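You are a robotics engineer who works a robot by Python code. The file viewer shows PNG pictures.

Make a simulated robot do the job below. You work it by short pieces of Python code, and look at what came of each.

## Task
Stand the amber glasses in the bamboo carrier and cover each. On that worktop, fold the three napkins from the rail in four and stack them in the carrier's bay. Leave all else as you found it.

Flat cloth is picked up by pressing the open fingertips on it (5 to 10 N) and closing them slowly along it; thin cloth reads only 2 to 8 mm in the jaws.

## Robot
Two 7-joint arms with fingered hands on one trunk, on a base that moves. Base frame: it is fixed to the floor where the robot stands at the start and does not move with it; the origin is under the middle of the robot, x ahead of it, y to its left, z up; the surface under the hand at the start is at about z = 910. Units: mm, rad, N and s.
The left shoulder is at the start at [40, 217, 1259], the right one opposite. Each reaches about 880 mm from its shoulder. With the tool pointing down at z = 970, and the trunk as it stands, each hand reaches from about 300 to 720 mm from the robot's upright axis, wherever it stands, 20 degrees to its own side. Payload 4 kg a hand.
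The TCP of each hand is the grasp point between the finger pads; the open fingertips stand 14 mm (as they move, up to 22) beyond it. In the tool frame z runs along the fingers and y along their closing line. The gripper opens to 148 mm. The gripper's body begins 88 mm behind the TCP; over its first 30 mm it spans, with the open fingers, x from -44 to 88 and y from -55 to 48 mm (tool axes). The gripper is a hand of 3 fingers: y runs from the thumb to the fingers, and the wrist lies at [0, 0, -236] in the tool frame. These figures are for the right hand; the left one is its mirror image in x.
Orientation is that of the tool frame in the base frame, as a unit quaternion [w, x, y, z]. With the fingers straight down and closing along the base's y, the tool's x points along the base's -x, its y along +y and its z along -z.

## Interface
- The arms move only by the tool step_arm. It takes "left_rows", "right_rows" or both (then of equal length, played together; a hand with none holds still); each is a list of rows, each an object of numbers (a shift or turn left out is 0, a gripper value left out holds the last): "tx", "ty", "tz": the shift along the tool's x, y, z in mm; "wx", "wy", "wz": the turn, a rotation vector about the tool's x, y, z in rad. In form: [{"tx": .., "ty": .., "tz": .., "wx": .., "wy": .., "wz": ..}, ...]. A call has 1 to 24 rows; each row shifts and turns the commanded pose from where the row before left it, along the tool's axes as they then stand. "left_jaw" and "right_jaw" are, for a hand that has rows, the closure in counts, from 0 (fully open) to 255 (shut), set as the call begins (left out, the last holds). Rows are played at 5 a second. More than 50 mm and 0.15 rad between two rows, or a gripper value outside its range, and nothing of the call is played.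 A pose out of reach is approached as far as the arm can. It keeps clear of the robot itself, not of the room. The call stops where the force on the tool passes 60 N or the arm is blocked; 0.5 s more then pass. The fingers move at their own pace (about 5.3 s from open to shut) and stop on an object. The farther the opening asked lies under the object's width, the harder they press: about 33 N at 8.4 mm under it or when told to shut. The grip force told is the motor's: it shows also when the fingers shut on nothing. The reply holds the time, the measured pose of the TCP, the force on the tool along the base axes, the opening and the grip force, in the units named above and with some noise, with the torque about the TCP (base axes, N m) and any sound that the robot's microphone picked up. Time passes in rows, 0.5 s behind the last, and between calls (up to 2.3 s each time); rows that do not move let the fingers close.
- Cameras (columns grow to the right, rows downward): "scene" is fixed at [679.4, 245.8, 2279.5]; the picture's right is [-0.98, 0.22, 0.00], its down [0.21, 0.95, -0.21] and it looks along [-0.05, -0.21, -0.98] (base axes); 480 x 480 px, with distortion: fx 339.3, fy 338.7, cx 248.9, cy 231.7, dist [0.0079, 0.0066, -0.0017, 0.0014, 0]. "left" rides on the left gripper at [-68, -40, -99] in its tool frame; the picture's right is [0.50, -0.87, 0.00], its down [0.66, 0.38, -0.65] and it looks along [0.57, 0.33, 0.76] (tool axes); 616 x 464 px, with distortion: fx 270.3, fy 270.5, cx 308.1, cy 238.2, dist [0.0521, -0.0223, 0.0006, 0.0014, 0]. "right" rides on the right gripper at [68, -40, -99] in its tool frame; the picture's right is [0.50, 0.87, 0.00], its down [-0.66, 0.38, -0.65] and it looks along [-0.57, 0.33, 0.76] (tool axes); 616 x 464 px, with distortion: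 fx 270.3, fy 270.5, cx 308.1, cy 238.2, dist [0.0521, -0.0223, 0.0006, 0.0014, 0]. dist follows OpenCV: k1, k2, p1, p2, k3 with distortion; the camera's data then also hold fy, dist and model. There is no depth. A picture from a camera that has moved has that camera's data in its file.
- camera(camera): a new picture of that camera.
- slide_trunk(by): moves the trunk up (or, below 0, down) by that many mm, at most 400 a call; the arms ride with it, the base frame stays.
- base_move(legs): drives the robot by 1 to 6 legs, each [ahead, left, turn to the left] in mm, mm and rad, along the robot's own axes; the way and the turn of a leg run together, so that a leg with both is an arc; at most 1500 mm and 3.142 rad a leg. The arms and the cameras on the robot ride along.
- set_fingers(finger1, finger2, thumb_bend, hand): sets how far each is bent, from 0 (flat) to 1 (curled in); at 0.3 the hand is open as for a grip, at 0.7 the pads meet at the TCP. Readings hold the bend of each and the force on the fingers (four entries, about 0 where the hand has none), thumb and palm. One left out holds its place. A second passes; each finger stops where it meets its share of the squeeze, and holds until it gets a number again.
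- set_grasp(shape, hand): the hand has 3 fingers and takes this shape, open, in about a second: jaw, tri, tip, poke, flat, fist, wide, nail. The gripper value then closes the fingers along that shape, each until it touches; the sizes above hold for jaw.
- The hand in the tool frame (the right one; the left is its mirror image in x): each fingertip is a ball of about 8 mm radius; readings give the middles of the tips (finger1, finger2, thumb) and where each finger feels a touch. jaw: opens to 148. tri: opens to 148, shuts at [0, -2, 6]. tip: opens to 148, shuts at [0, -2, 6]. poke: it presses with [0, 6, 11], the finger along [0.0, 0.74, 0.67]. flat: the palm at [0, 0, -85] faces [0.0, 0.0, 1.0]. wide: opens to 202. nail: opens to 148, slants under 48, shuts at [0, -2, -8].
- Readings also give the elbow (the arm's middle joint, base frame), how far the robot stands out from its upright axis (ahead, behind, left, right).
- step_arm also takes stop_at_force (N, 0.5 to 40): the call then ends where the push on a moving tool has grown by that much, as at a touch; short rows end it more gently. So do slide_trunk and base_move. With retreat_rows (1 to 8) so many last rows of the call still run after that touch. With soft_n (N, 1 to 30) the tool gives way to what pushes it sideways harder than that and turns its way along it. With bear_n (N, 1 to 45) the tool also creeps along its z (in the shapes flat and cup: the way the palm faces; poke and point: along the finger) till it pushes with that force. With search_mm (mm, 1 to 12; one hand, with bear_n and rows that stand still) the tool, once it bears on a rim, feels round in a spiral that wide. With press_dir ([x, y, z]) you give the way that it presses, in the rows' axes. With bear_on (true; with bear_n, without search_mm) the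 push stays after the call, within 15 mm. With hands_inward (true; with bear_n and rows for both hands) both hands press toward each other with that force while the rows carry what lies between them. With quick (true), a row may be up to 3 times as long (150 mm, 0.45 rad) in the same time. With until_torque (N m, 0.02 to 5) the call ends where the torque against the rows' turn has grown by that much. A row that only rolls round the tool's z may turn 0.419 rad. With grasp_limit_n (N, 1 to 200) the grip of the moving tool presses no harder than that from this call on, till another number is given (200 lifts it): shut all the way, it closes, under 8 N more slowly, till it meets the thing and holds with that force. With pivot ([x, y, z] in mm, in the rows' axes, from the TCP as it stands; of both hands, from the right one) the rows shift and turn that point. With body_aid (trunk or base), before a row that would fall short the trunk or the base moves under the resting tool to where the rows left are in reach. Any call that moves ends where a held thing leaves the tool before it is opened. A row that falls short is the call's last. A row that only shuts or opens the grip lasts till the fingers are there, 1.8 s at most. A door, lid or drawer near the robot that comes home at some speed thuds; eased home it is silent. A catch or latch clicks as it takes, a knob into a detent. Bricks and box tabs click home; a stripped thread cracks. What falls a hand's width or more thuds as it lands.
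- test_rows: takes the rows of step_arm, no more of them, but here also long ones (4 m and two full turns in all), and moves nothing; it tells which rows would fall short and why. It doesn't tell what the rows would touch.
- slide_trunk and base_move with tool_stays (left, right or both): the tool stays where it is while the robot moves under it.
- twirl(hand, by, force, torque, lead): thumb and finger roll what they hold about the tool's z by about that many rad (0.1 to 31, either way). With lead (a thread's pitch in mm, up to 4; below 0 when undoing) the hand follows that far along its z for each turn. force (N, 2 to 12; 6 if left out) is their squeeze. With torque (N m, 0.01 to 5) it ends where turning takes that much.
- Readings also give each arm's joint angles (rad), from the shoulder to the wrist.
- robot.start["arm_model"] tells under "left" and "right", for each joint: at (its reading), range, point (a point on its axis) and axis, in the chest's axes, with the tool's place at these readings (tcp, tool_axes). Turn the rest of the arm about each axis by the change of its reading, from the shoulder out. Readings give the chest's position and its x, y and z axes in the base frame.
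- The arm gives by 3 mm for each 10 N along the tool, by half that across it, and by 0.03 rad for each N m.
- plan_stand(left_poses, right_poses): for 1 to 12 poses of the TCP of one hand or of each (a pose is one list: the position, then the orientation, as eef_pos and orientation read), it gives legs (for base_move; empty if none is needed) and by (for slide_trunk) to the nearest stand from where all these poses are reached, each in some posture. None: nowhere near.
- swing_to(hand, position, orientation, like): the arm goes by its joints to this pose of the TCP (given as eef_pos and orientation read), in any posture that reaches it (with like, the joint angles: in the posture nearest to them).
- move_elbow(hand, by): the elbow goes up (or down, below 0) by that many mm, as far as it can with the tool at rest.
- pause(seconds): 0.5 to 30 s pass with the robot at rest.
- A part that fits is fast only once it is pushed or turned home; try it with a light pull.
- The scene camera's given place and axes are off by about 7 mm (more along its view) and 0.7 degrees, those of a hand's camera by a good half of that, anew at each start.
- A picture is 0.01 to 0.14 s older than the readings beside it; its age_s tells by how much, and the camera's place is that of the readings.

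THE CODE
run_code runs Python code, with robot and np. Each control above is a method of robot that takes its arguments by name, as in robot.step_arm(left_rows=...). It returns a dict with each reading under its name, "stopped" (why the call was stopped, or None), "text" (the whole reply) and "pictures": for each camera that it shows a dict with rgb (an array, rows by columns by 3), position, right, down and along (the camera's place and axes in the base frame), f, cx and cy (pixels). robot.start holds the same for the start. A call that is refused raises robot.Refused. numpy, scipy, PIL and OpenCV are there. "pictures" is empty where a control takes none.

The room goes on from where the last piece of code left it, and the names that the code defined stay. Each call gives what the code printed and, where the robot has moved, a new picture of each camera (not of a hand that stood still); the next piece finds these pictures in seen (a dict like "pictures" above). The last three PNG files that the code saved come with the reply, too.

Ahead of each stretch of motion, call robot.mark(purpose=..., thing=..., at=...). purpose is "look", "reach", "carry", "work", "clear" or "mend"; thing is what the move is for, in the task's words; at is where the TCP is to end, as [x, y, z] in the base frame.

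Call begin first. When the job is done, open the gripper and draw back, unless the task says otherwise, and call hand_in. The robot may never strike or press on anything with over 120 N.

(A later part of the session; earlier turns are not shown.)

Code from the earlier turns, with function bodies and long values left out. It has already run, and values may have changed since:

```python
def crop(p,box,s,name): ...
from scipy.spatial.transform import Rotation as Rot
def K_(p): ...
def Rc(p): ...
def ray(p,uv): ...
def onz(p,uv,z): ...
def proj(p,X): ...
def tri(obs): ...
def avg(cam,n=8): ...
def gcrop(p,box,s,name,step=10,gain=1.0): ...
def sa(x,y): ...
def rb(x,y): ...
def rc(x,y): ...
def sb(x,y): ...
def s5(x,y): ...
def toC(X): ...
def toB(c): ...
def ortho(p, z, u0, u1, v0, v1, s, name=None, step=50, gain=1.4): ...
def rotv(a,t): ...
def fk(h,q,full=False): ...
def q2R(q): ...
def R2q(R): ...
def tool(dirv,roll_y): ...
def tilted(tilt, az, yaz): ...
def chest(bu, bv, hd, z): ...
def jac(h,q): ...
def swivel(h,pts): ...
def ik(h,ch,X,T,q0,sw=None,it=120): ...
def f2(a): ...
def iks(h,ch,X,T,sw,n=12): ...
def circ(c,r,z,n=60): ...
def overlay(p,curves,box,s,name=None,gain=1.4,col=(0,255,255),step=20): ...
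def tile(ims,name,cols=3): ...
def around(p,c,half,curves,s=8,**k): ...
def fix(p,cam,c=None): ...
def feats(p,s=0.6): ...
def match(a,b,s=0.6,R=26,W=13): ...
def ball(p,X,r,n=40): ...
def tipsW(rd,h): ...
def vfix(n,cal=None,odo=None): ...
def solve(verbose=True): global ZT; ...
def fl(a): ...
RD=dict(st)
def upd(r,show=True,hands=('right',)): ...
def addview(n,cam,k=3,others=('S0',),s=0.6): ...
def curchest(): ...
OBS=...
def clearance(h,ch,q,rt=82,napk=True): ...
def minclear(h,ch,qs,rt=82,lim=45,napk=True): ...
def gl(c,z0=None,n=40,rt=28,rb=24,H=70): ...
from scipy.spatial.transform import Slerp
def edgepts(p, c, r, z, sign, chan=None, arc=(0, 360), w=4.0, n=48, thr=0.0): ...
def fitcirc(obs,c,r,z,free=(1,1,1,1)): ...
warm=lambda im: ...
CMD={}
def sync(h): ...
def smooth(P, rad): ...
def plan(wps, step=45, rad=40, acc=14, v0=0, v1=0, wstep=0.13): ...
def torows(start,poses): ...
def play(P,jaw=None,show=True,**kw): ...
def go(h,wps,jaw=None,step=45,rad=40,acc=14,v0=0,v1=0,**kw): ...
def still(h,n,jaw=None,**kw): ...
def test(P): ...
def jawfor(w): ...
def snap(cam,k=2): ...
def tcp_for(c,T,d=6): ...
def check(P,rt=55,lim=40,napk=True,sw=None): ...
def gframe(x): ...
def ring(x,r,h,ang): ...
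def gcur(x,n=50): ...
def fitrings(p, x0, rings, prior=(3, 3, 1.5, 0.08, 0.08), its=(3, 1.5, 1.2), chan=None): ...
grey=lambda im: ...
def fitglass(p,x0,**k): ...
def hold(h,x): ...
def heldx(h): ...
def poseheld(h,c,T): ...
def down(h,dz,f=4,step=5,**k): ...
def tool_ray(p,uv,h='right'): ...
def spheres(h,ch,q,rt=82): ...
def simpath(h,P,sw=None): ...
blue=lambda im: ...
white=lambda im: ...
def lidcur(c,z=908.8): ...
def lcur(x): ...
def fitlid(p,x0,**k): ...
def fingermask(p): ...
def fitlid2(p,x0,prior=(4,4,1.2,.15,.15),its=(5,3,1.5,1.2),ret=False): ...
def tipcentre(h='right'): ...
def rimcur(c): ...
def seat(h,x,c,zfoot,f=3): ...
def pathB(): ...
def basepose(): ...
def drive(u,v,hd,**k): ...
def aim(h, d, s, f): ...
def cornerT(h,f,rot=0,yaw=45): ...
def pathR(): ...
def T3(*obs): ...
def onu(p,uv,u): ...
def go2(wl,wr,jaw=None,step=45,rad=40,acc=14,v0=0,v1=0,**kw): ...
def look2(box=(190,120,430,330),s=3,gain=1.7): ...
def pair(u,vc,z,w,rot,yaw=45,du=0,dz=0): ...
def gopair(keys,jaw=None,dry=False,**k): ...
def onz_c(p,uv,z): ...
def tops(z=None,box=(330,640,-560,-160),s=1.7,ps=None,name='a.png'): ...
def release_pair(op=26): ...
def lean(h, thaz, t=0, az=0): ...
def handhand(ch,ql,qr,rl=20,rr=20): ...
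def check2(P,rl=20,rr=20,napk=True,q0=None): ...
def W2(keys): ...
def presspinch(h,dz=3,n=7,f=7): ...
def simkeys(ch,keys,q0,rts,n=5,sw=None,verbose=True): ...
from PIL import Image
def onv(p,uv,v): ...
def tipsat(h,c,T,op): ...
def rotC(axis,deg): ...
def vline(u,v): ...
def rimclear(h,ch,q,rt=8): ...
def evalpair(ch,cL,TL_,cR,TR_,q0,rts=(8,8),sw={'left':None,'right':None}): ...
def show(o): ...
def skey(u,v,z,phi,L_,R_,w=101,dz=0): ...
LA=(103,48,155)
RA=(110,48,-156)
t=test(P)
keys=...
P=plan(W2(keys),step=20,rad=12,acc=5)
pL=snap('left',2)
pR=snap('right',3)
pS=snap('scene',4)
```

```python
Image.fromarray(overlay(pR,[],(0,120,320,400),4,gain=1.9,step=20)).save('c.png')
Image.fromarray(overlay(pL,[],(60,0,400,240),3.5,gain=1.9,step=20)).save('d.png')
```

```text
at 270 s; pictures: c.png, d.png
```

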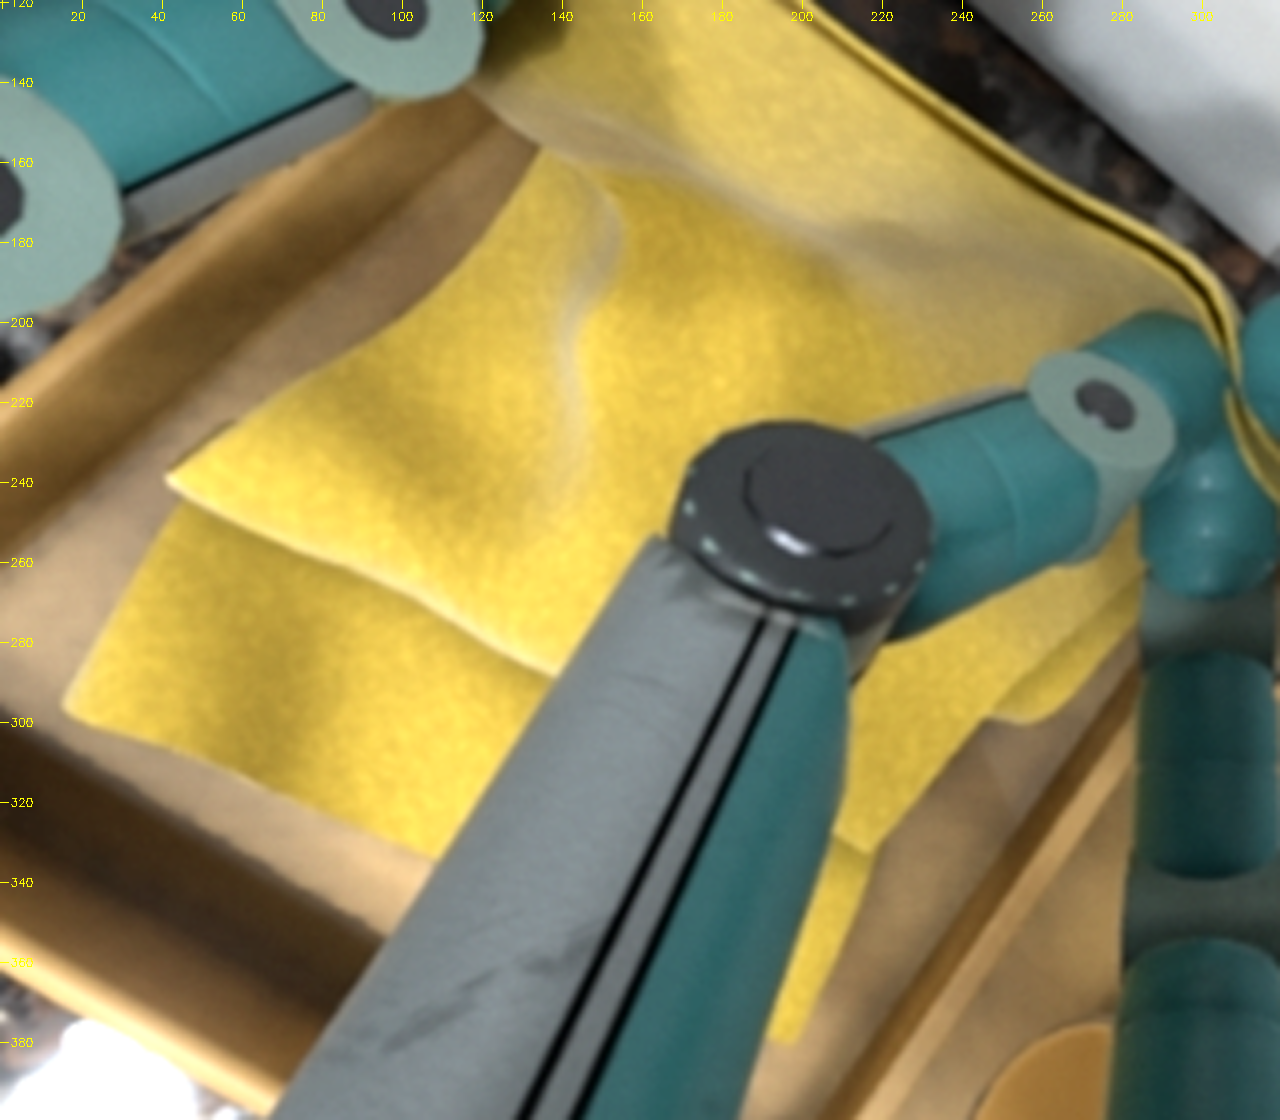

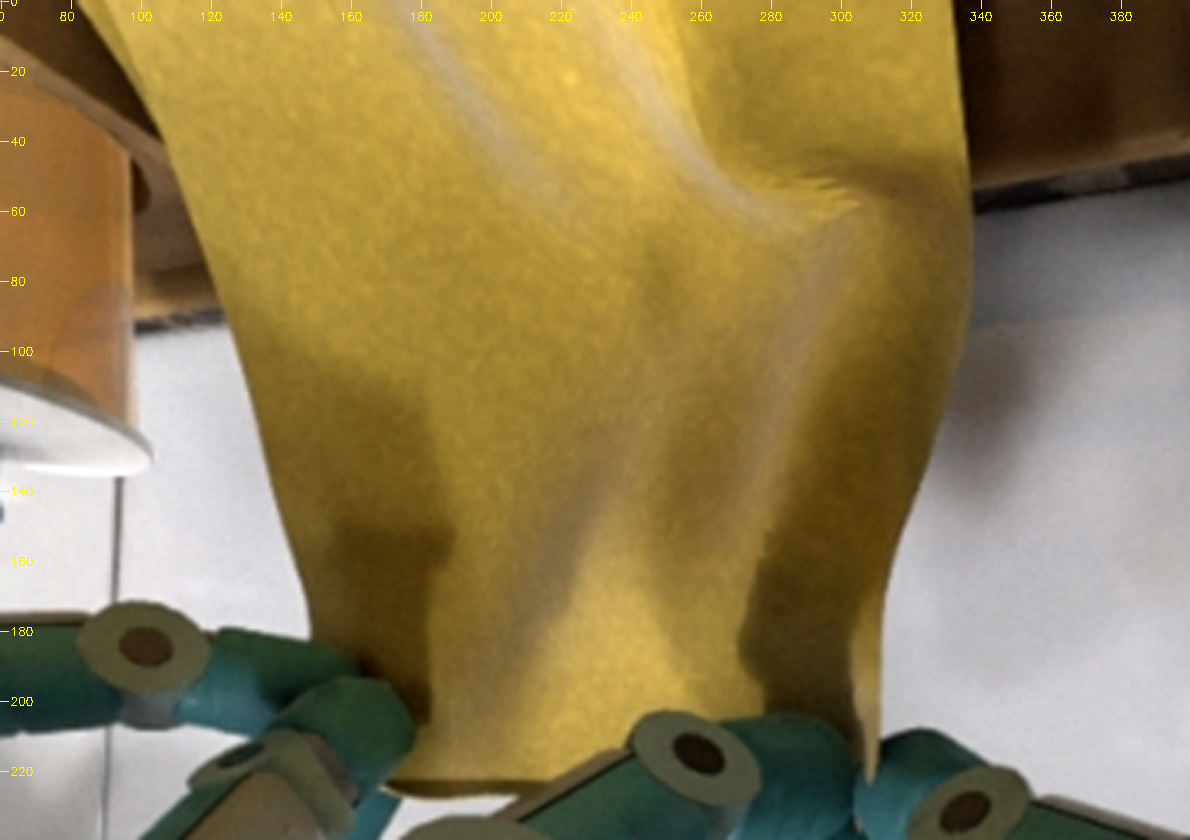

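```python
keys=[skey(800,315,1130,88,(103,49,156),(108,49,-158),dz=9),skey(752,316,1196,88,LA,RA,dz=9),skey(731,316,1192,87,LA,RA,dz=9)]
P=plan(W2(keys),step=26,rad=14,acc=6)
robot.mark(purpose='mend',thing='yellow napkin',at=[float(x) for x in P['left'][-1][0]])
r=play(P)
pL=snap('left',2); pR=snap('right',3); pS=snap('scene',4)
tops(z=930,box=(680,910,195,425),s=3,ps=(pR,pS))
```

```text
L C [ 729.4  369.3 1201.1] F [ 0.7 -0.9  1.4] w 0.0 g 14.8 [0.0, 0.0, 0.0, 0.0, 0.0, 0.0] q [1.92 0.52 -1.79 1.55 -2.10 1.00 2.76] el [ 387.  659. 1364.]
R C [ 724.5  263.1 1191.9] F [ 0.2  0.8 -0.2] w 0.0 g 14.8 [0.0, 0.0, 0.0, 0.0, 0.1, 0.1] q [2.02 0.34 -2.00 1.51 -2.04 0.85 -0.75] el [ 388.  -26. 1401.]
  t 273.5 stopped: None []
  rows 12 off [-0.2  1.   0.6] 0.006
  rows 12 off [ 0.2 -0.7  0.4] 0.005
at 274 s; pictures: scene, right, left, a.png
```

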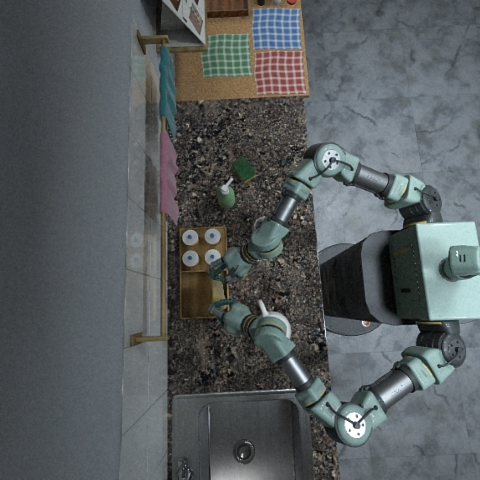

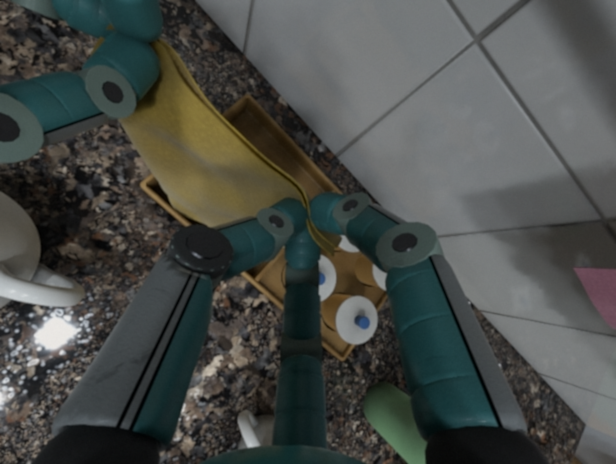

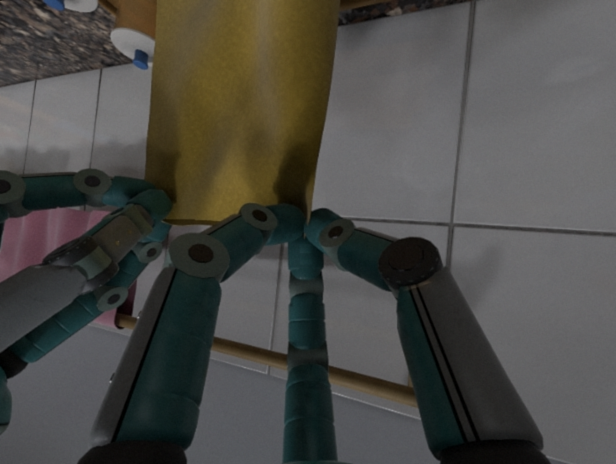

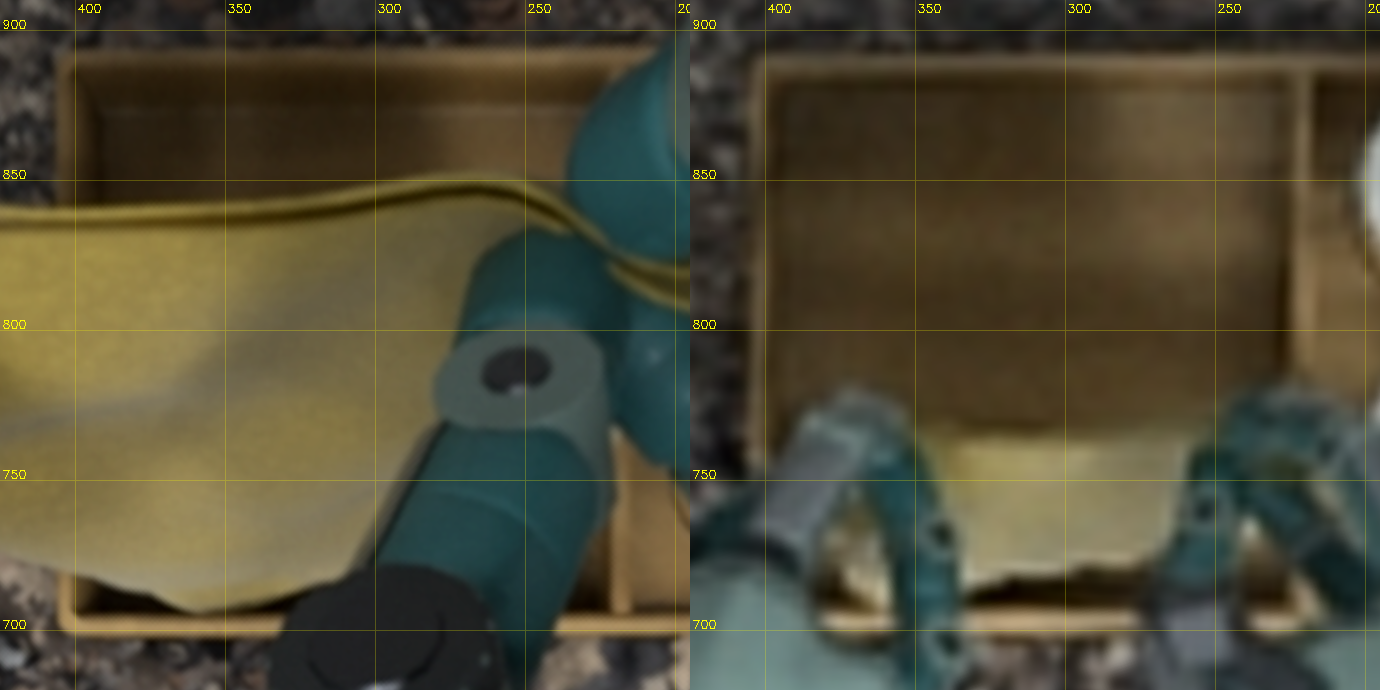

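```python
keys=[skey(738,316,1177,87,LA,RA,dz=9),skey(786,316,1143,88,(103,49,156),(108,49,-158),dz=9),skey(857,316,1059,89,(102,52,157),(105,53,-160),dz=9)]
P=plan(W2(keys),step=20,rad=15,acc=5); qe=check2(P,8,8,napk=False); t=test(P); print(t[:100])
robot.mark(purpose='work',thing='yellow napkin',at=[float(x) for x in P['left'][-1][0]])
r=play(P)
pL=snap('left',2); pR=snap('right',3); pS=snap('scene',4)
tops(z=919,box=(680,910,195,425),s=3,ps=(pR,pS))
```

```text
left ik 0.2 [1.55 0.26 -1.73 0.83 -1.92 0.65 2.36] max|q7| 2.74 min q6 0.65 {}
right ik 0.2 [1.59 0.09 -1.94 0.75 -1.89 0.55 -1.04] max|q7| 1.04 min q6 0.55 {}
hands (29, 'fing', 'fing', 4)
every row is in reach
left fingertips at the last pose, as now bent (base frame): [[901.0, 207.0, 10
L C [ 853.3  369.5 1067.8] F [ 1.1 -1.8  1.6] w 0.0 g 14.9 [0.1, 0.0, 0.0, 0.0, 0.0, 0.0] q [1.56 0.28 -1.72 0.88 -1.97 0.65 2.41] el [ 432.  575. 1250.]
R C [ 853.9  263.5 1058.2] F [-0.5  1.6 -0.2] w 0.0 g 14.1 [0.1, 0.0, 0.1, 0.0, 0.1, 0.1] q [1.60 0.10 -1.93 0.77 -1.91 0.56 -1.03] el [ 433.   62. 1259.]
  t 278.8 stopped: None []
  rows 14 off [-0.3  1.2  0.6] 0.001
  rows 14 off [ 2.3 -0.3  0.1] 0.004
at 279 s; pictures: scene, right, left, a.png
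```

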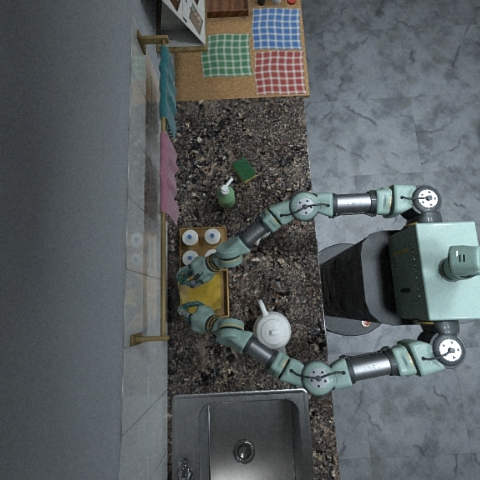

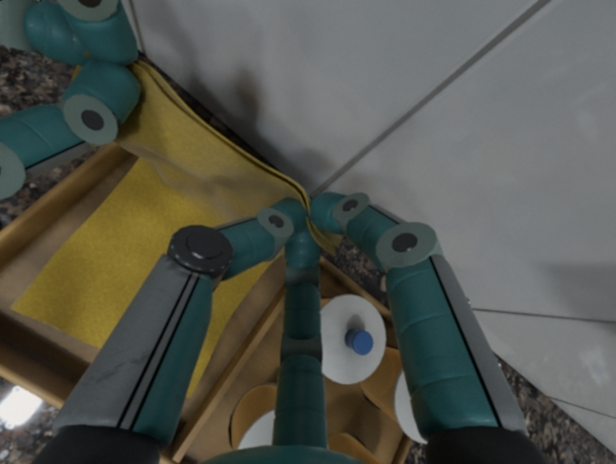

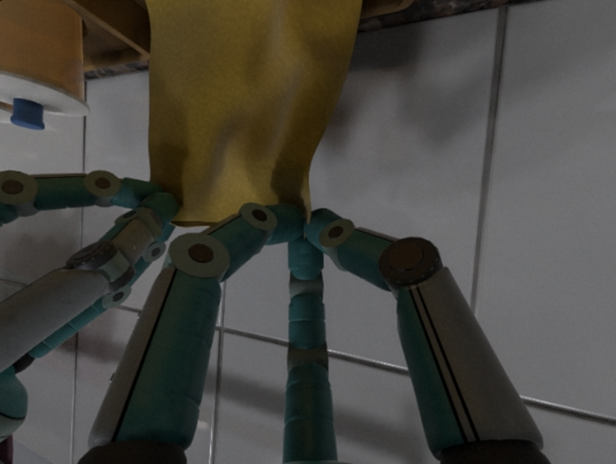

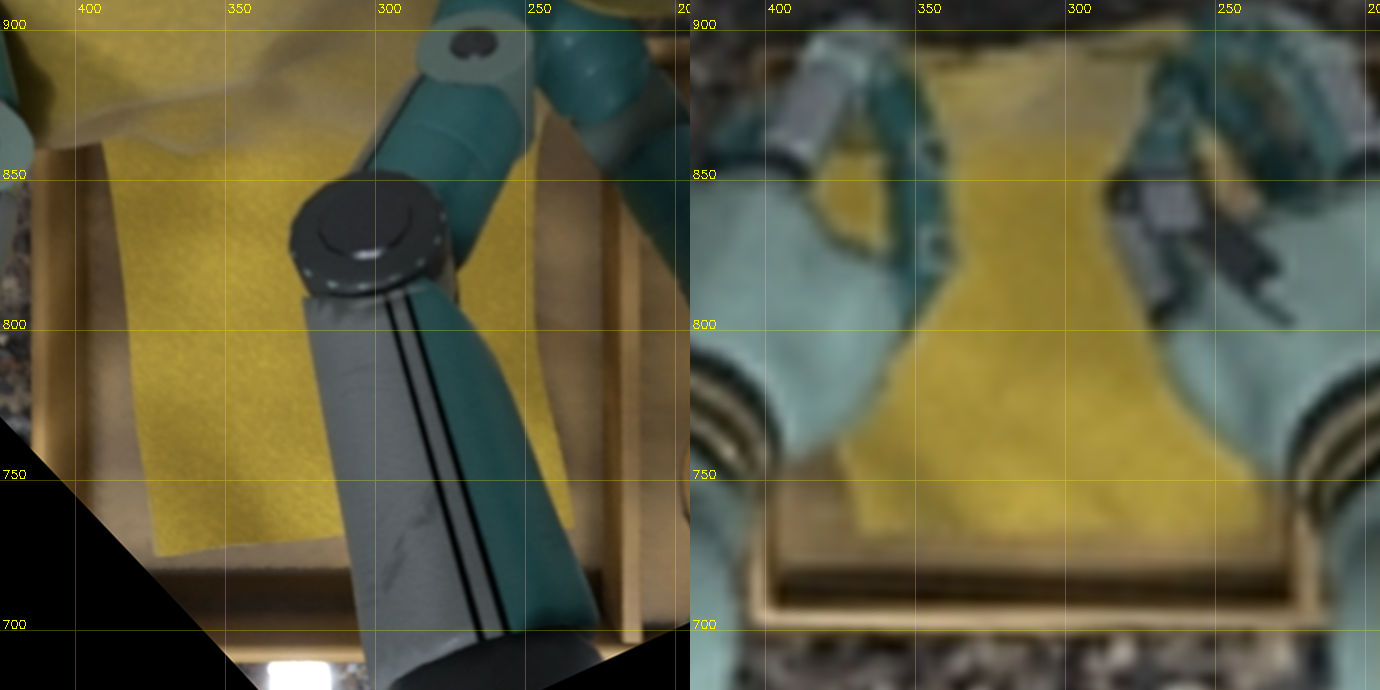

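```python
keys=[skey(831,316,1036,90,(103,46,156),(106,47,-160),dz=8),skey(791,315,1012,91,(105,39,156),(107,40,-160),dz=6),skey(765,314,980,93,(106,34,156),(109,35,-158),dz=3),skey(762,314,943,94,(107,31,156),(110,32,-156),dz=0)]
P=plan(W2(keys),step=20,rad=20,acc=5); qe=check2(P,8,8,napk=False); t=test(P); print(t[:100])
rc=[rimclear(h,curchest(),qe[h],rt) for h in qe for rt in (8,21)]; print(rc)
cl=minclear('right',curchest(),simpath('right',P)[1],8,40,False); print(cl)
if min(x[0] for x in rc)>=3 and min(v[0] for v in cl.values())>=9:
    r=play(P)
    pL=snap('left',3); pR=snap('right',3); pS=snap('scene',4)
    tops(z=919,box=(680,910,195,425),s=3)
```

```text
left ik 0.2 [1.51 0.29 -1.86 1.06 -1.97 0.91 2.54] max|q7| 2.57 min q6 0.66 {'teapot': (37, 'cam', 9)}
right ik 0.1 [1.55 0.12 -2.01 0.91 -1.78 0.80 -1.23] max|q7| 1.23 min q6 0.56 {'w4': (12, 'fing', 7), 'w4k': (29, 'fing', 5)}
hands (24, 'fing', 'fing', 5)
every row is in reach
left fingertips at the last pose, as now bent (base frame): [[802.0, 222.0, 94
[(10, 'fing'), (4, 'fing'), (14, 'fing'), (8, 'fing')]
{'w4': (12, 'fing', 7), 'w4k': (29, 'fing', 5)}
L C [753.8 366.5 948.2] F [ 1.3 -3.1  1.3] w 0.0 g 14.8 [0.0, 0.0, 0.1, 0.0, 0.1, 0.0] q [1.53 0.31 -1.88 1.10 -1.97 0.90 2.58] el [ 429.  585. 1234.]
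R C [763.7 262.8 948.1] F [-1.1  2.8 -0.3] w 0.0 g 15.2 [0.0, 0.0, 0.0, 0.1, 0.0, 0.0] q [1.56 0.12 -2.01 0.94 -1.79 0.81 -1.21] el [ 431.   52. 1242.]
  t 281.6 stopped: None []
  rows 12 off [-1.8  0.8  0.1] 0.003
  rows 12 off [1.1 0.5 0. ] 0.004
at 282 s; pictures: scene, right, left, a.png
```

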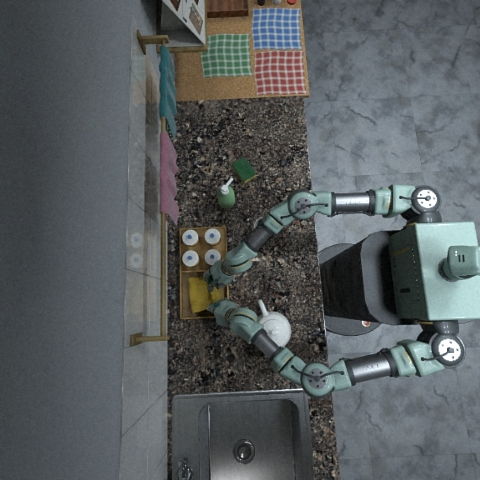

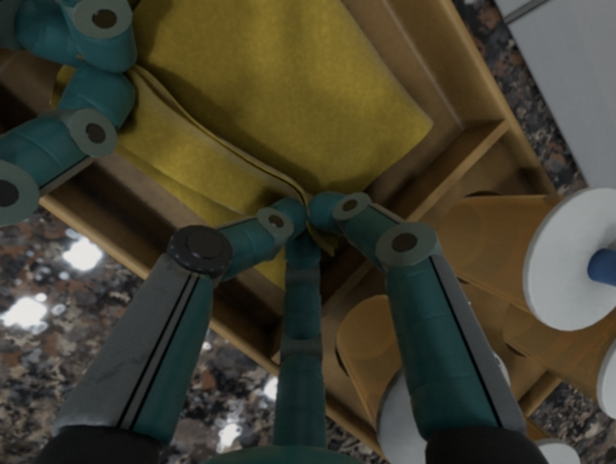

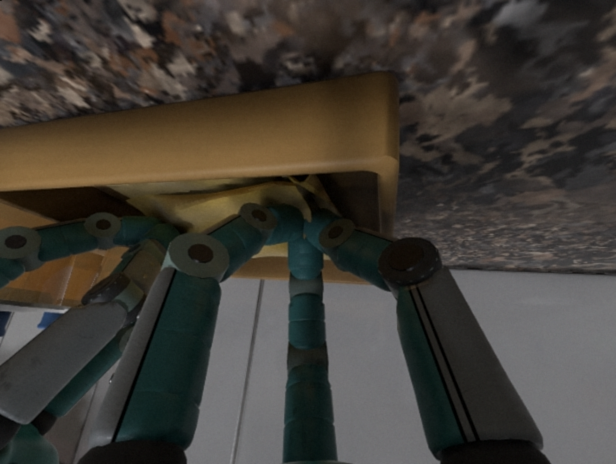

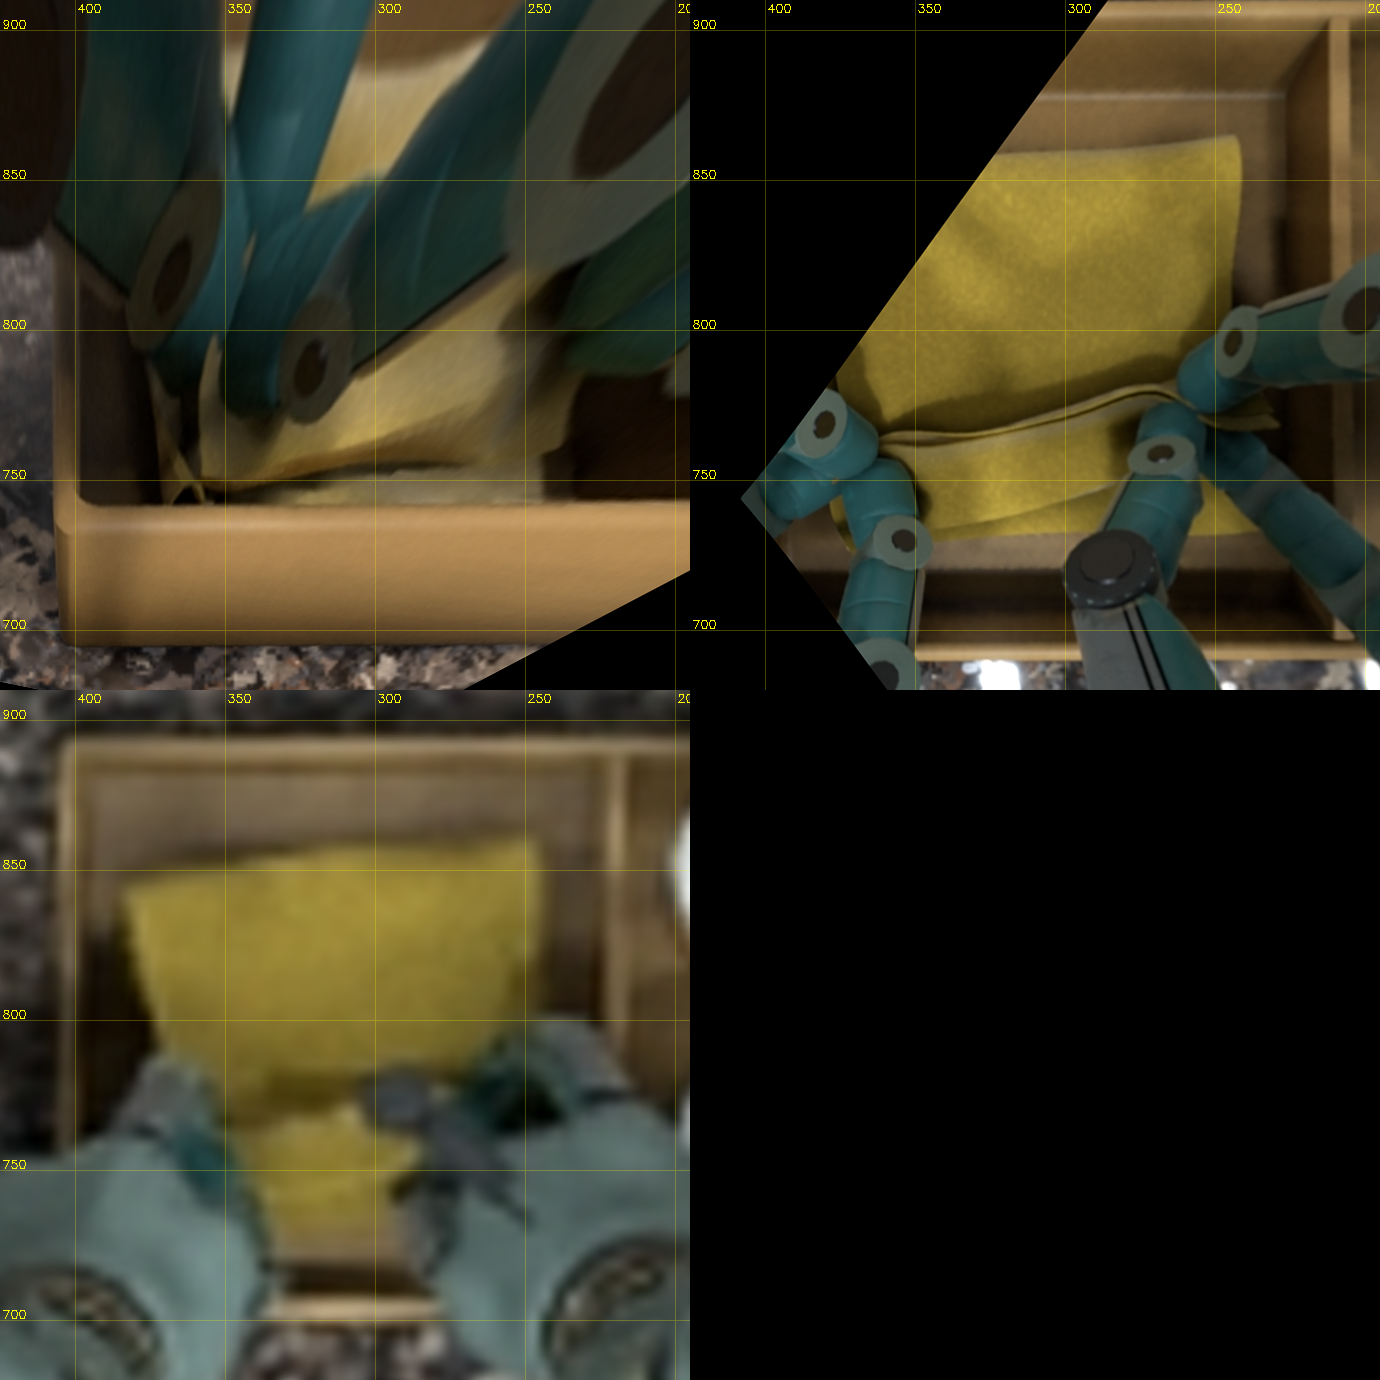

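```python
LF=(107,31,156); RF=(110,32,-156)
k1=skey(746,314,946,94,LF,RF)
P1=plan(W2([k1]),step=10,acc=5); q1=check2(P1,8,8,napk=False); print(len(P1['left']),[rimclear(h,curchest(),q1[h],rt) for h in q1 for rt in (8,19)])
def relkeys(u,v,z):
    return [skey(u,v,z,94,LF,RF),skey(u,v,z,94,LF,RF),skey(u-2,v,z+1,94,LF,RF,w=102),skey(u-7,v,z+4,94,LF,RF,w=106),skey(u-12,v,z+11,94,(107,30,156),RF,w=111),
            skey(u-16,v+1,z+23,94,(107,29,156),RF,w=115),skey(u-18,v+2,z+40,94,(107,29,156),RF,w=118),skey(u-19,v+3,z+60,94,(107,30,156),RF,w=120),skey(u-19,v+3,z+76,94,(107,31,156),RF,w=121),skey(u-19,v+3,z+84,94,(107,31,156),RF,w=121)]
P2=W2(relkeys(746,314,946)); q2=check2(P2,19,19,napk=False,q0=q1)
q=dict(q1); ch=curchest()
for i in range(len(P2['left'])):
    for h in q: q[h]=ik(h,ch,*P2[h][i],q[h])[0]
    print(i,[rimclear(h,ch,q[h],19) for h in q])
```

```text
left ik 0.1 [1.55 0.33 -1.90 1.17 -2.01 0.91 2.65] max|q7| 2.65 min q6 0.9 {'teapot': (24, 'cam', 3), 'th1': (39, 'cam', 3), 'th2': (34, 'cam', 3), 'th3': (33, 'cam', 3), 'th4': (38, 'cam', 3)}
right ik 0.2 [1.59 0.15 -2.04 1.04 -1.85 0.80 -1.10] max|q7| 1.21 min q6 0.8 {'w4': (14, 'fing', 0), 'w4k': (34, 'hand', 0)}
hands (24, 'fing', 'fing', 0)
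4 [(13, 'fing'), (6, 'fing'), (17, 'fing'), (11, 'fing')]
left ik 0.2 [1.71 0.42 -1.90 1.36 -1.99 1.03 2.66] max|q7| 2.68 min q6 0.91 {'teapot': (6, 'cam', 6), 'th1': (35, 'cam', 4), 'th2': (26, 'cam', 4), 'th3': (21, 'cam', 5), 'th4': (23, 'cam', 5)}
right ik 0.2 [1.77 0.23 -2.03 1.24 -1.84 0.90 -1.06] max|q7| 1.1 min q6 0.8 {'w4': (23, 'fing', 0)}
hands (16, 'fing', 'fing', 0)
0 [(6, 'fing'), (11, 'fing')]
1 [(6, 'fing'), (11, 'fing')]
2 [(6, 'fing'), (10, 'fing')]
3 [(5, 'fing'), (10, 'fing')]
4 [(8, 'fing'), (14, 'fing')]
5 [(18, 'fing'), (19, 'fing')]
6 [(34, 'fing'), (33, 'fing')]
7 [(54, 'fing'), (52, 'fing')]
8 [(70, 'fing'), (68, 'fing')]
9 [(78, 'fing'), (76, 'fing')]
at 282 s; pictures: none, as the robot has not moved
```

```python
def relrows(k,op=22):
    cL,TL_,cR,TR_=k; out=[]
    for (a,b,c,t),(d,e,f) in zip([(0,0,0,31),(0,0,0,31),(-2,0,1,31),(-5,1,5,30),(-8,1,13,28),(-10,2,26,26),(-10,2,44,25),(-10,2,64,25),(-10,2,80,25),(-10,2,88,25)],
                               [(0,0,0),(0,0,0),(-2,0,1),(-8,-2,4),(-14,-4,11),(-20,-6,23),(-24,-8,41),(-25,-9,62),(-25,-9,79),(-25,-9,88)]):
        out.append((cL+[a,b,c],lean('left',107,t,156),cR+[d,e,f],TR_))
    return W2(out)
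P2=relrows(k1); q2=check2(P2,19,19,napk=False,q0=q1)
robot.mark(purpose='work',thing='yellow napkin',at=[float(x) for x in P1['left'][-1][0]])
r=play(P1,show=False)
robot.mark(purpose='clear',thing='yellow napkin',at=[float(x) for x in P2['left'][-1][0]])
r=play(P2,jaw=jawfor(22))
pL=snap('left',2); pR=snap('right',3); pS=snap('scene',4)
tops(z=922,box=(680,910,195,425),s=3)
```

```text
left ik 0.1 [1.72 0.31 -1.89 1.16 -1.84 1.15 2.45] max|q7| 2.66 min q6 0.91 {'teapot': (20, 'cam', 3), 'th1': (35, 'cam', 4), 'th2': (29, 'cam', 4), 'th3': (28, 'cam', 4), 'th4': (32, 'cam', 4)}
right ik 0.2 [1.79 0.25 -2.04 1.29 -1.85 0.90 -1.03] max|q7| 1.1 min q6 0.8 {'w4': (23, 'fing', 0)}
hands (16, 'fing', 'fing', 0)
L C [ 729.   368.8 1039.6] F [ 0.2 -0.6 -0.1] w 20.6 g 0.0 [0.0, 0.0, 0.1, 0.0, 0.0, 0.1] q [1.72 0.33 -1.88 1.19 -1.87 1.16 2.47] el [ 426.  592. 1303.]
R C [ 722.   252.4 1039.1] F [ 0.3 -0.1 -0.5] w 20.6 g 0.1 [0.0, 0.0, 0.0, 0.0, 0.0, 0.0] q [1.80 0.25 -2.06 1.31 -1.85 0.89 -1.00] el [ 419.    6. 1327.]
  t 286.8 stopped: None []
  rows 10 off [-1.1  1.4  0.2] 0.003
  rows 10 off [ 0.3 -0.9  0. ] 0.004
at 287 s; pictures: scene, right, left, a.png
```

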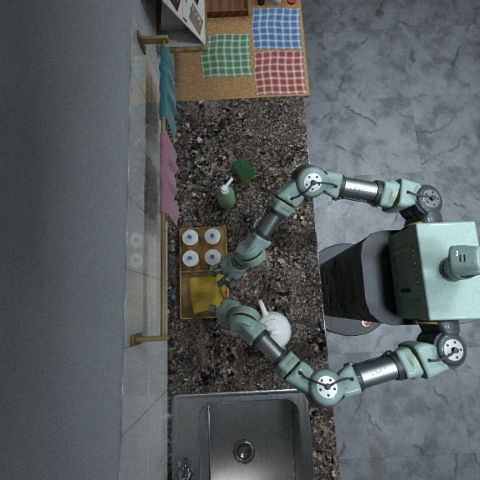

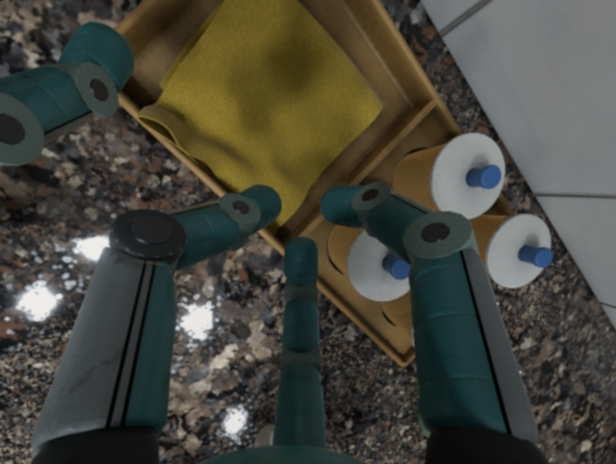

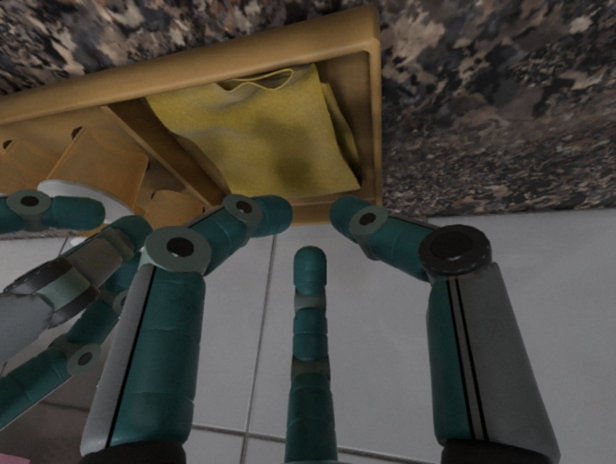

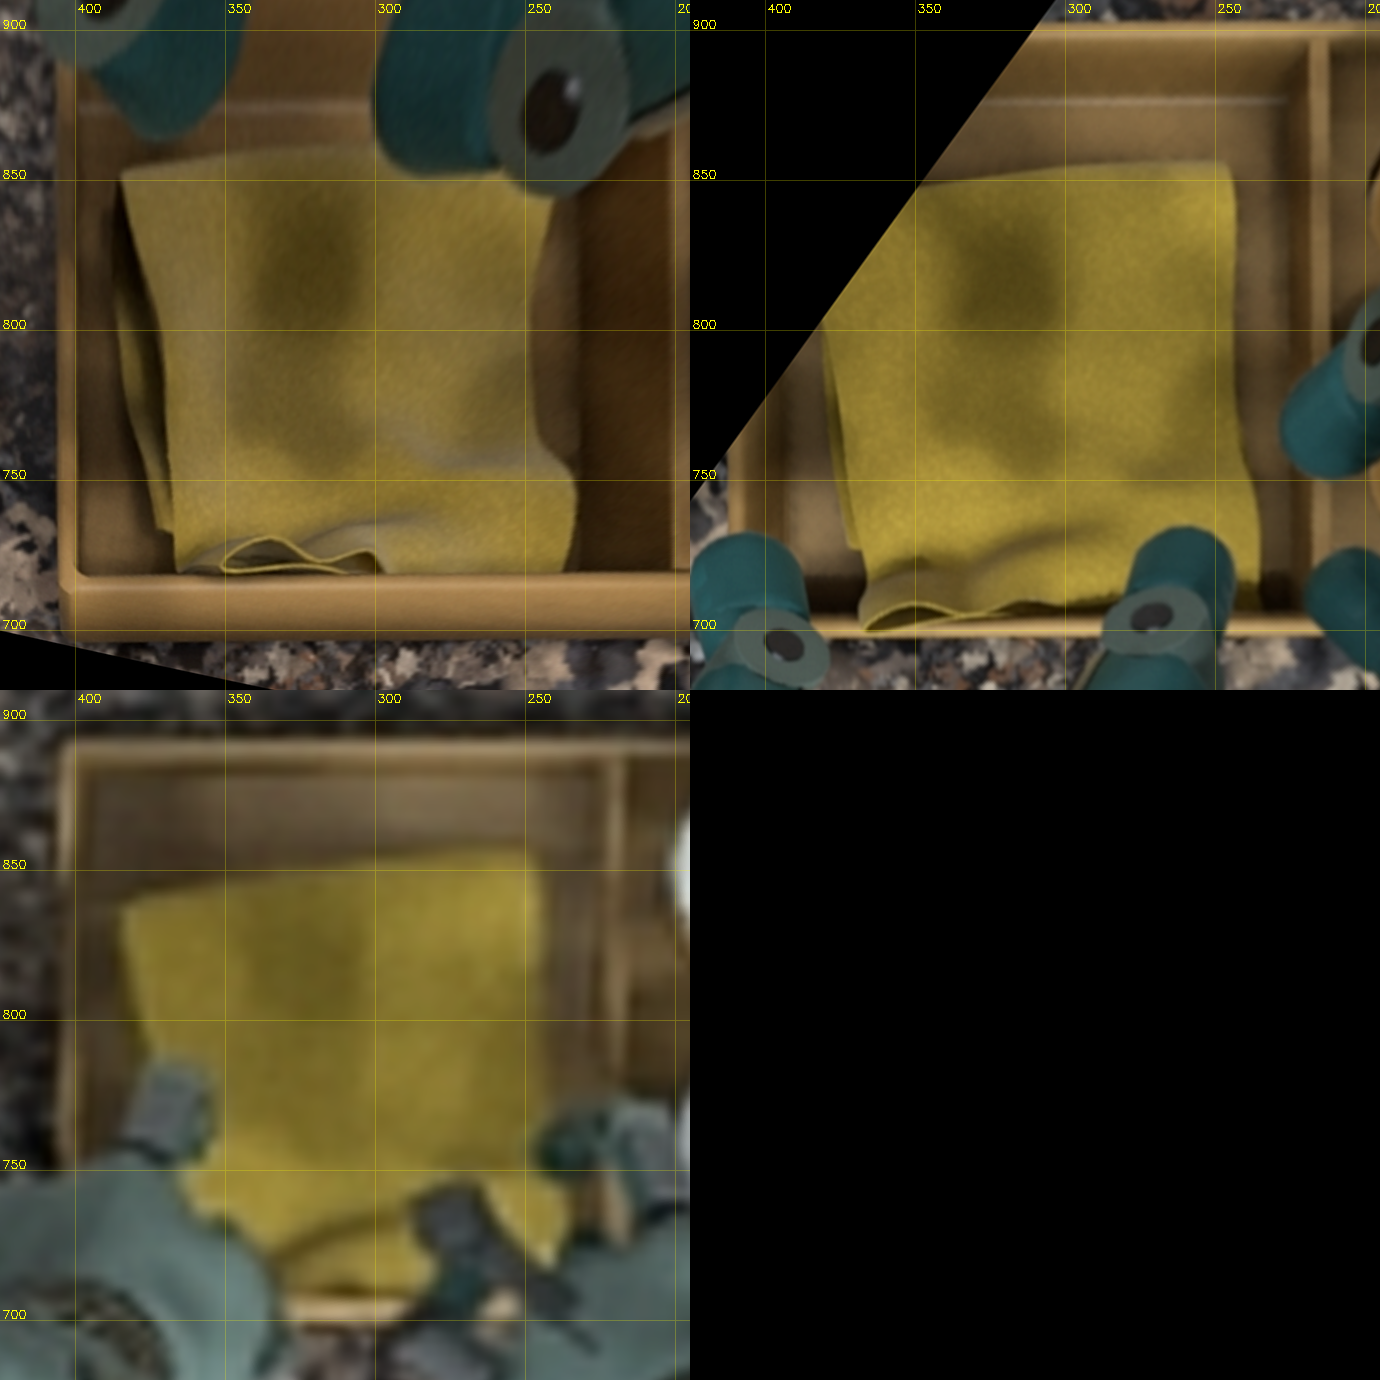

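```python
def twotip(h,a,b,tilt,op):
    # the two lower digits (right: thumb, finger2) at a (left one) and b; returns TCP, T
    a=np.array(a,float);b=np.array(b,float); d=a-b; az=np.degrees(np.arctan2(d[1],d[0]))-90
    T=lean(h,az+120,tilt,az+180); t=tipsat(h,[0,0,0],T,op)
    return (a+b)/2-(t[1]+t[2])/2,T
XA,TA=twotip('right',[823,353,975],[833,277,975],45,72); print(XA,tipsat('right',XA,TA,72))
XB,TB=twotip('right',[857,358,933],[859,282,933],45,72)
qr=np.array(RD['right_joint angles'])
for hd in (-0.8,10,15,20):
    ch=chest(28,292.8,hd,curchest()[0][2])
    for X,T in((XA-[12,0,0],TA),(XB,TB)):
        q,e,pts,s=ik('right',ch,toB(X),T,qr); print(hd,f2(q),round(e,1),round(np.linalg.norm(pts[5]-pts[1])),minclear('right',ch,[q],44,40,False),rimclear('right',ch,q,44))
TLc=cornerT('left','th'); TRc=cornerT('right','f1'); TRt=cornerT('right','th')
ch=chest(25,-33,0,1259)
for h,T,c in(('left',TLc,[850,80,1196]),('right',TRc,[848,-147,1196]),('right',TRt,[848,-147,1196])):
    for back in (100,0):
        q,e,pts,s=ik(h,ch,toB(np.array(c)-(6+back)*toC(T[:,2])),T,np.array(RD[h+'_joint angles']),None,300); print(h,back,f2(q),round(e,1),round(s))
```

```text
[839.2 316.5 994.8] [[ 874.3  321.1 1021.7]
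 [ 833.   277.2  975. ]
 [ 823.   352.8  975. ]]
-0.8 [1.49 -0.22 -2.08 0.37 -1.82 0.75 -1.58] 0.2 643 {} (49, 'fing')
-0.8 [1.35 -0.27 -2.37 0.15 -1.40 0.68 -1.65] 72.6 646 {'w3': (31, 'fing', 0), 'w4': (2, 'fing', 0), 'w4k': (24, 'fing', 0)} (-19, 'fingT')
10 [1.65 0.13 -2.24 0.93 -2.12 0.75 -1.01] 0.0 603 {} (49, 'fing')
10 [1.38 -0.14 -2.42 0.12 -1.41 0.71 -1.61] 16.6 645 {'w3': (39, 'fing', 0), 'wall': (39, 'fing', 0)} (2, 'fingT')
15 [1.70 0.26 -2.29 1.08 -2.22 0.77 -0.87] 0.0 584 {} (49, 'fing')
15 [1.48 0.08 -2.21 0.53 -1.97 0.73 -1.19] 0.2 637 {'wall': (29, 'fing', 0)} (9, 'fingT')
20 [1.74 0.39 -2.33 1.21 -2.31 0.79 -0.76] 0.1 565 {} (49, 'fing')
20 [1.56 0.25 -2.29 0.78 -2.11 0.74 -0.94] 0.0 618 {'wall': (29, 'fing', 0)} (9, 'fingT')
left 100 [1.57 0.76 -1.81 1.22 -2.38 -0.46 2.66] 0.0 102
left 0 [1.62 0.40 -2.06 0.75 -2.11 -0.66 2.76] 0.0 117
right 100 [1.16 0.71 -0.98 1.23 -0.92 0.50 -1.79] 0.0 66
right 0 [1.27 0.38 -0.93 0.77 -0.96 0.63 -1.99] 0.1 57
right 100 [1.31 0.76 -1.30 1.23 -0.37 0.40 -0.04] 0.1 80
right 0 [1.36 0.43 -1.24 0.77 -0.50 0.55 -0.08] 0.1 73
at 287 s; pictures: none, as the robot has not moved
```

```python
cL=toC(CMD['left'][0]); cR=toC(CMD['right'][0])
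sL=Slerp([0,1],Rot.from_matrix([CMD['left'][1],TLc])); sR=Slerp([0,1],Rot.from_matrix([CMD['right'][1],TA]))
wl=[(np.array([735,430,1130.]),sL(0.45).as_matrix()),(np.array([740,485,1200.]),TLc)]
wr=[(np.array([755,280,1040.]),sR(0.5).as_matrix()),(np.array([800,312,1025.]),TA)]
P=plan({'left':[(toB(c),T) for c,T in wl],'right':[(toB(c),T) for c,T in wr]})
print(len(P['left'])); q=check2(P,32,44,napk=False); t=test(P); print(t)
```

```text
15
left ik 0.1 [1.53 0.91 -1.69 1.46 -2.45 -0.31 2.57] max|q7| 2.6 min q6 -0.31 {}
right ik 0.1 [1.68 -0.07 -2.18 0.88 -2.04 0.79 -1.14] max|q7| 1.14 min q6 0.79 {'w4': (32, 'fing', 3)}
hands (4, 'fing', 'fing', 0)
every row is in reach
left fingertips at the last pose, as now bent (base frame): [[808.0, 342.0, 1184.0], [807.0, 341.0, 1217.0], [831.0, 358.0, 1200.0]]
right fingertips at the last pose, as now bent (base frame): [[860.0, 168.0, 1035.0], [838.0, 153.0, 1014.0], [840.0, 186.0, 1015.0]]
at 287 s; pictures: scene
```

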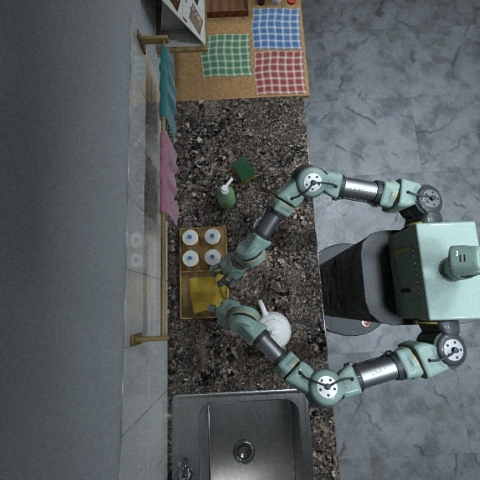

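```python
def hhpace(P,op0,op1):
    ch=curchest(); Q={h:np.array(RD[h+'_joint angles']) for h in('left','right')}; out=[]
    for i in range(len(next(iter(P.values())))):
        rt={}
        for h in Q:
            if h in P: Q[h]=ik(h,ch,*P[h][i],Q[h],None,60)[0]
            a,b=op0[h],op1[h]; t=0.2*(i+1)+0.35; o=min(b,a+28*t) if b>a else max(b,a-28*max(0,t-0.5)); rt[h]=8+o/2
        out.append(handhand(ch,Q['left'],Q['right'],rt['left'],rt['right'])[0])
    return out
wr=[(np.array([755,266,1040.]),sR(0.5).as_matrix()),(np.array([800,312,1025.]),TA)]
P=plan({'left':[(toB(c),T) for c,T in wl],'right':[(toB(c),T) for c,T in wr]})
hh=hhpace(P,{'left':21,'right':21},{'left':48,'right':72}); print(hh); check2(P,32,44,napk=False)
if min(hh)>=12:
    robot.mark(purpose='mend',thing='yellow napkin',at=[float(x) for x in toB(XA)])
    r=play(P,jaw={'left':jawfor(48),'right':jawfor(72)})
    if not r['stopped']:
        r=upd(robot.base_move(legs=[[0,0,float(np.radians(19.8))]],tool_stays='right'),hands=('left','right')); sync('left');sync('right'); print(np.round(basepose(),1))
        print(toC(tipsW(RD,'right')))
        pR=snap('right',3); pS=snap('scene',4)
        tops(z=925,box=(680,910,195,425),s=3,ps=(pR,pS))
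```

```text
[14, 18, 28, 45, 58, 68, 71, 70, 69, 69, 71, 74, 78, 81, 82]
left ik 0.1 [1.53 0.91 -1.69 1.46 -2.45 -0.31 2.57] max|q7| 2.6 min q6 -0.31 {}
right ik 0.1 [1.68 -0.07 -2.18 0.88 -2.04 0.79 -1.14] max|q7| 1.14 min q6 0.79 {'w4': (26, 'fing', 5)}
hands (5, 'fing', 'fing', 0)
L C [ 739.2  485.3 1200.2] F [3.8 1.6 2.7] w 45.5 g 0.0 [0.0, 0.0, 0.1, 0.0, 0.1, 0.0] q [1.58 0.91 -1.78 1.49 -2.29 -0.33 2.45] el [ 322.  775. 1258.]
R C [ 800.4  311.1 1025.9] F [-0.2  0.3 -0.3] w 71.0 g 0.0 [0.1, 0.1, 0.0, 0.0, 0.0, 0.1] q [1.70 -0.05 -2.18 0.92 -2.07 0.79 -1.10] el [ 429.  113. 1288.]
  t 291.1 stopped: None []
  rows 15 off [-0.8  0.3  0.2] 0.003
  rows 15 off [ 0.4 -0.9  0.9] 0.006
L C [ 630.2  715.8 1200.5] F [2.8 2.6 3. ] w 45.5 g 0.0 [0.1, 0.1, 0.1, 0.0, 0.0, 0.1] q [1.59 0.91 -1.78 1.48 -2.29 -0.33 2.45] el [ 139.  846. 1258.]
R C [ 798.8  313.2 1025.8] F [-0.6  0.6 -0.2] w 71.0 g 0.1 [0.1, 0.0, 0.0, 0.0, 0.0, 0.0] q [1.86 0.43 -2.34 1.43 -2.40 0.90 -0.68] el [ 496.   85. 1336.]
  t 294.5 stopped: None []
[ 31.4 291.7  19.4]
[[ 834.   317.3 1052.7]
 [ 792.6  273.4 1006.6]
 [ 782.4  349.3 1005.5]]
at 295 s; pictures: scene, right, left, a.png
```

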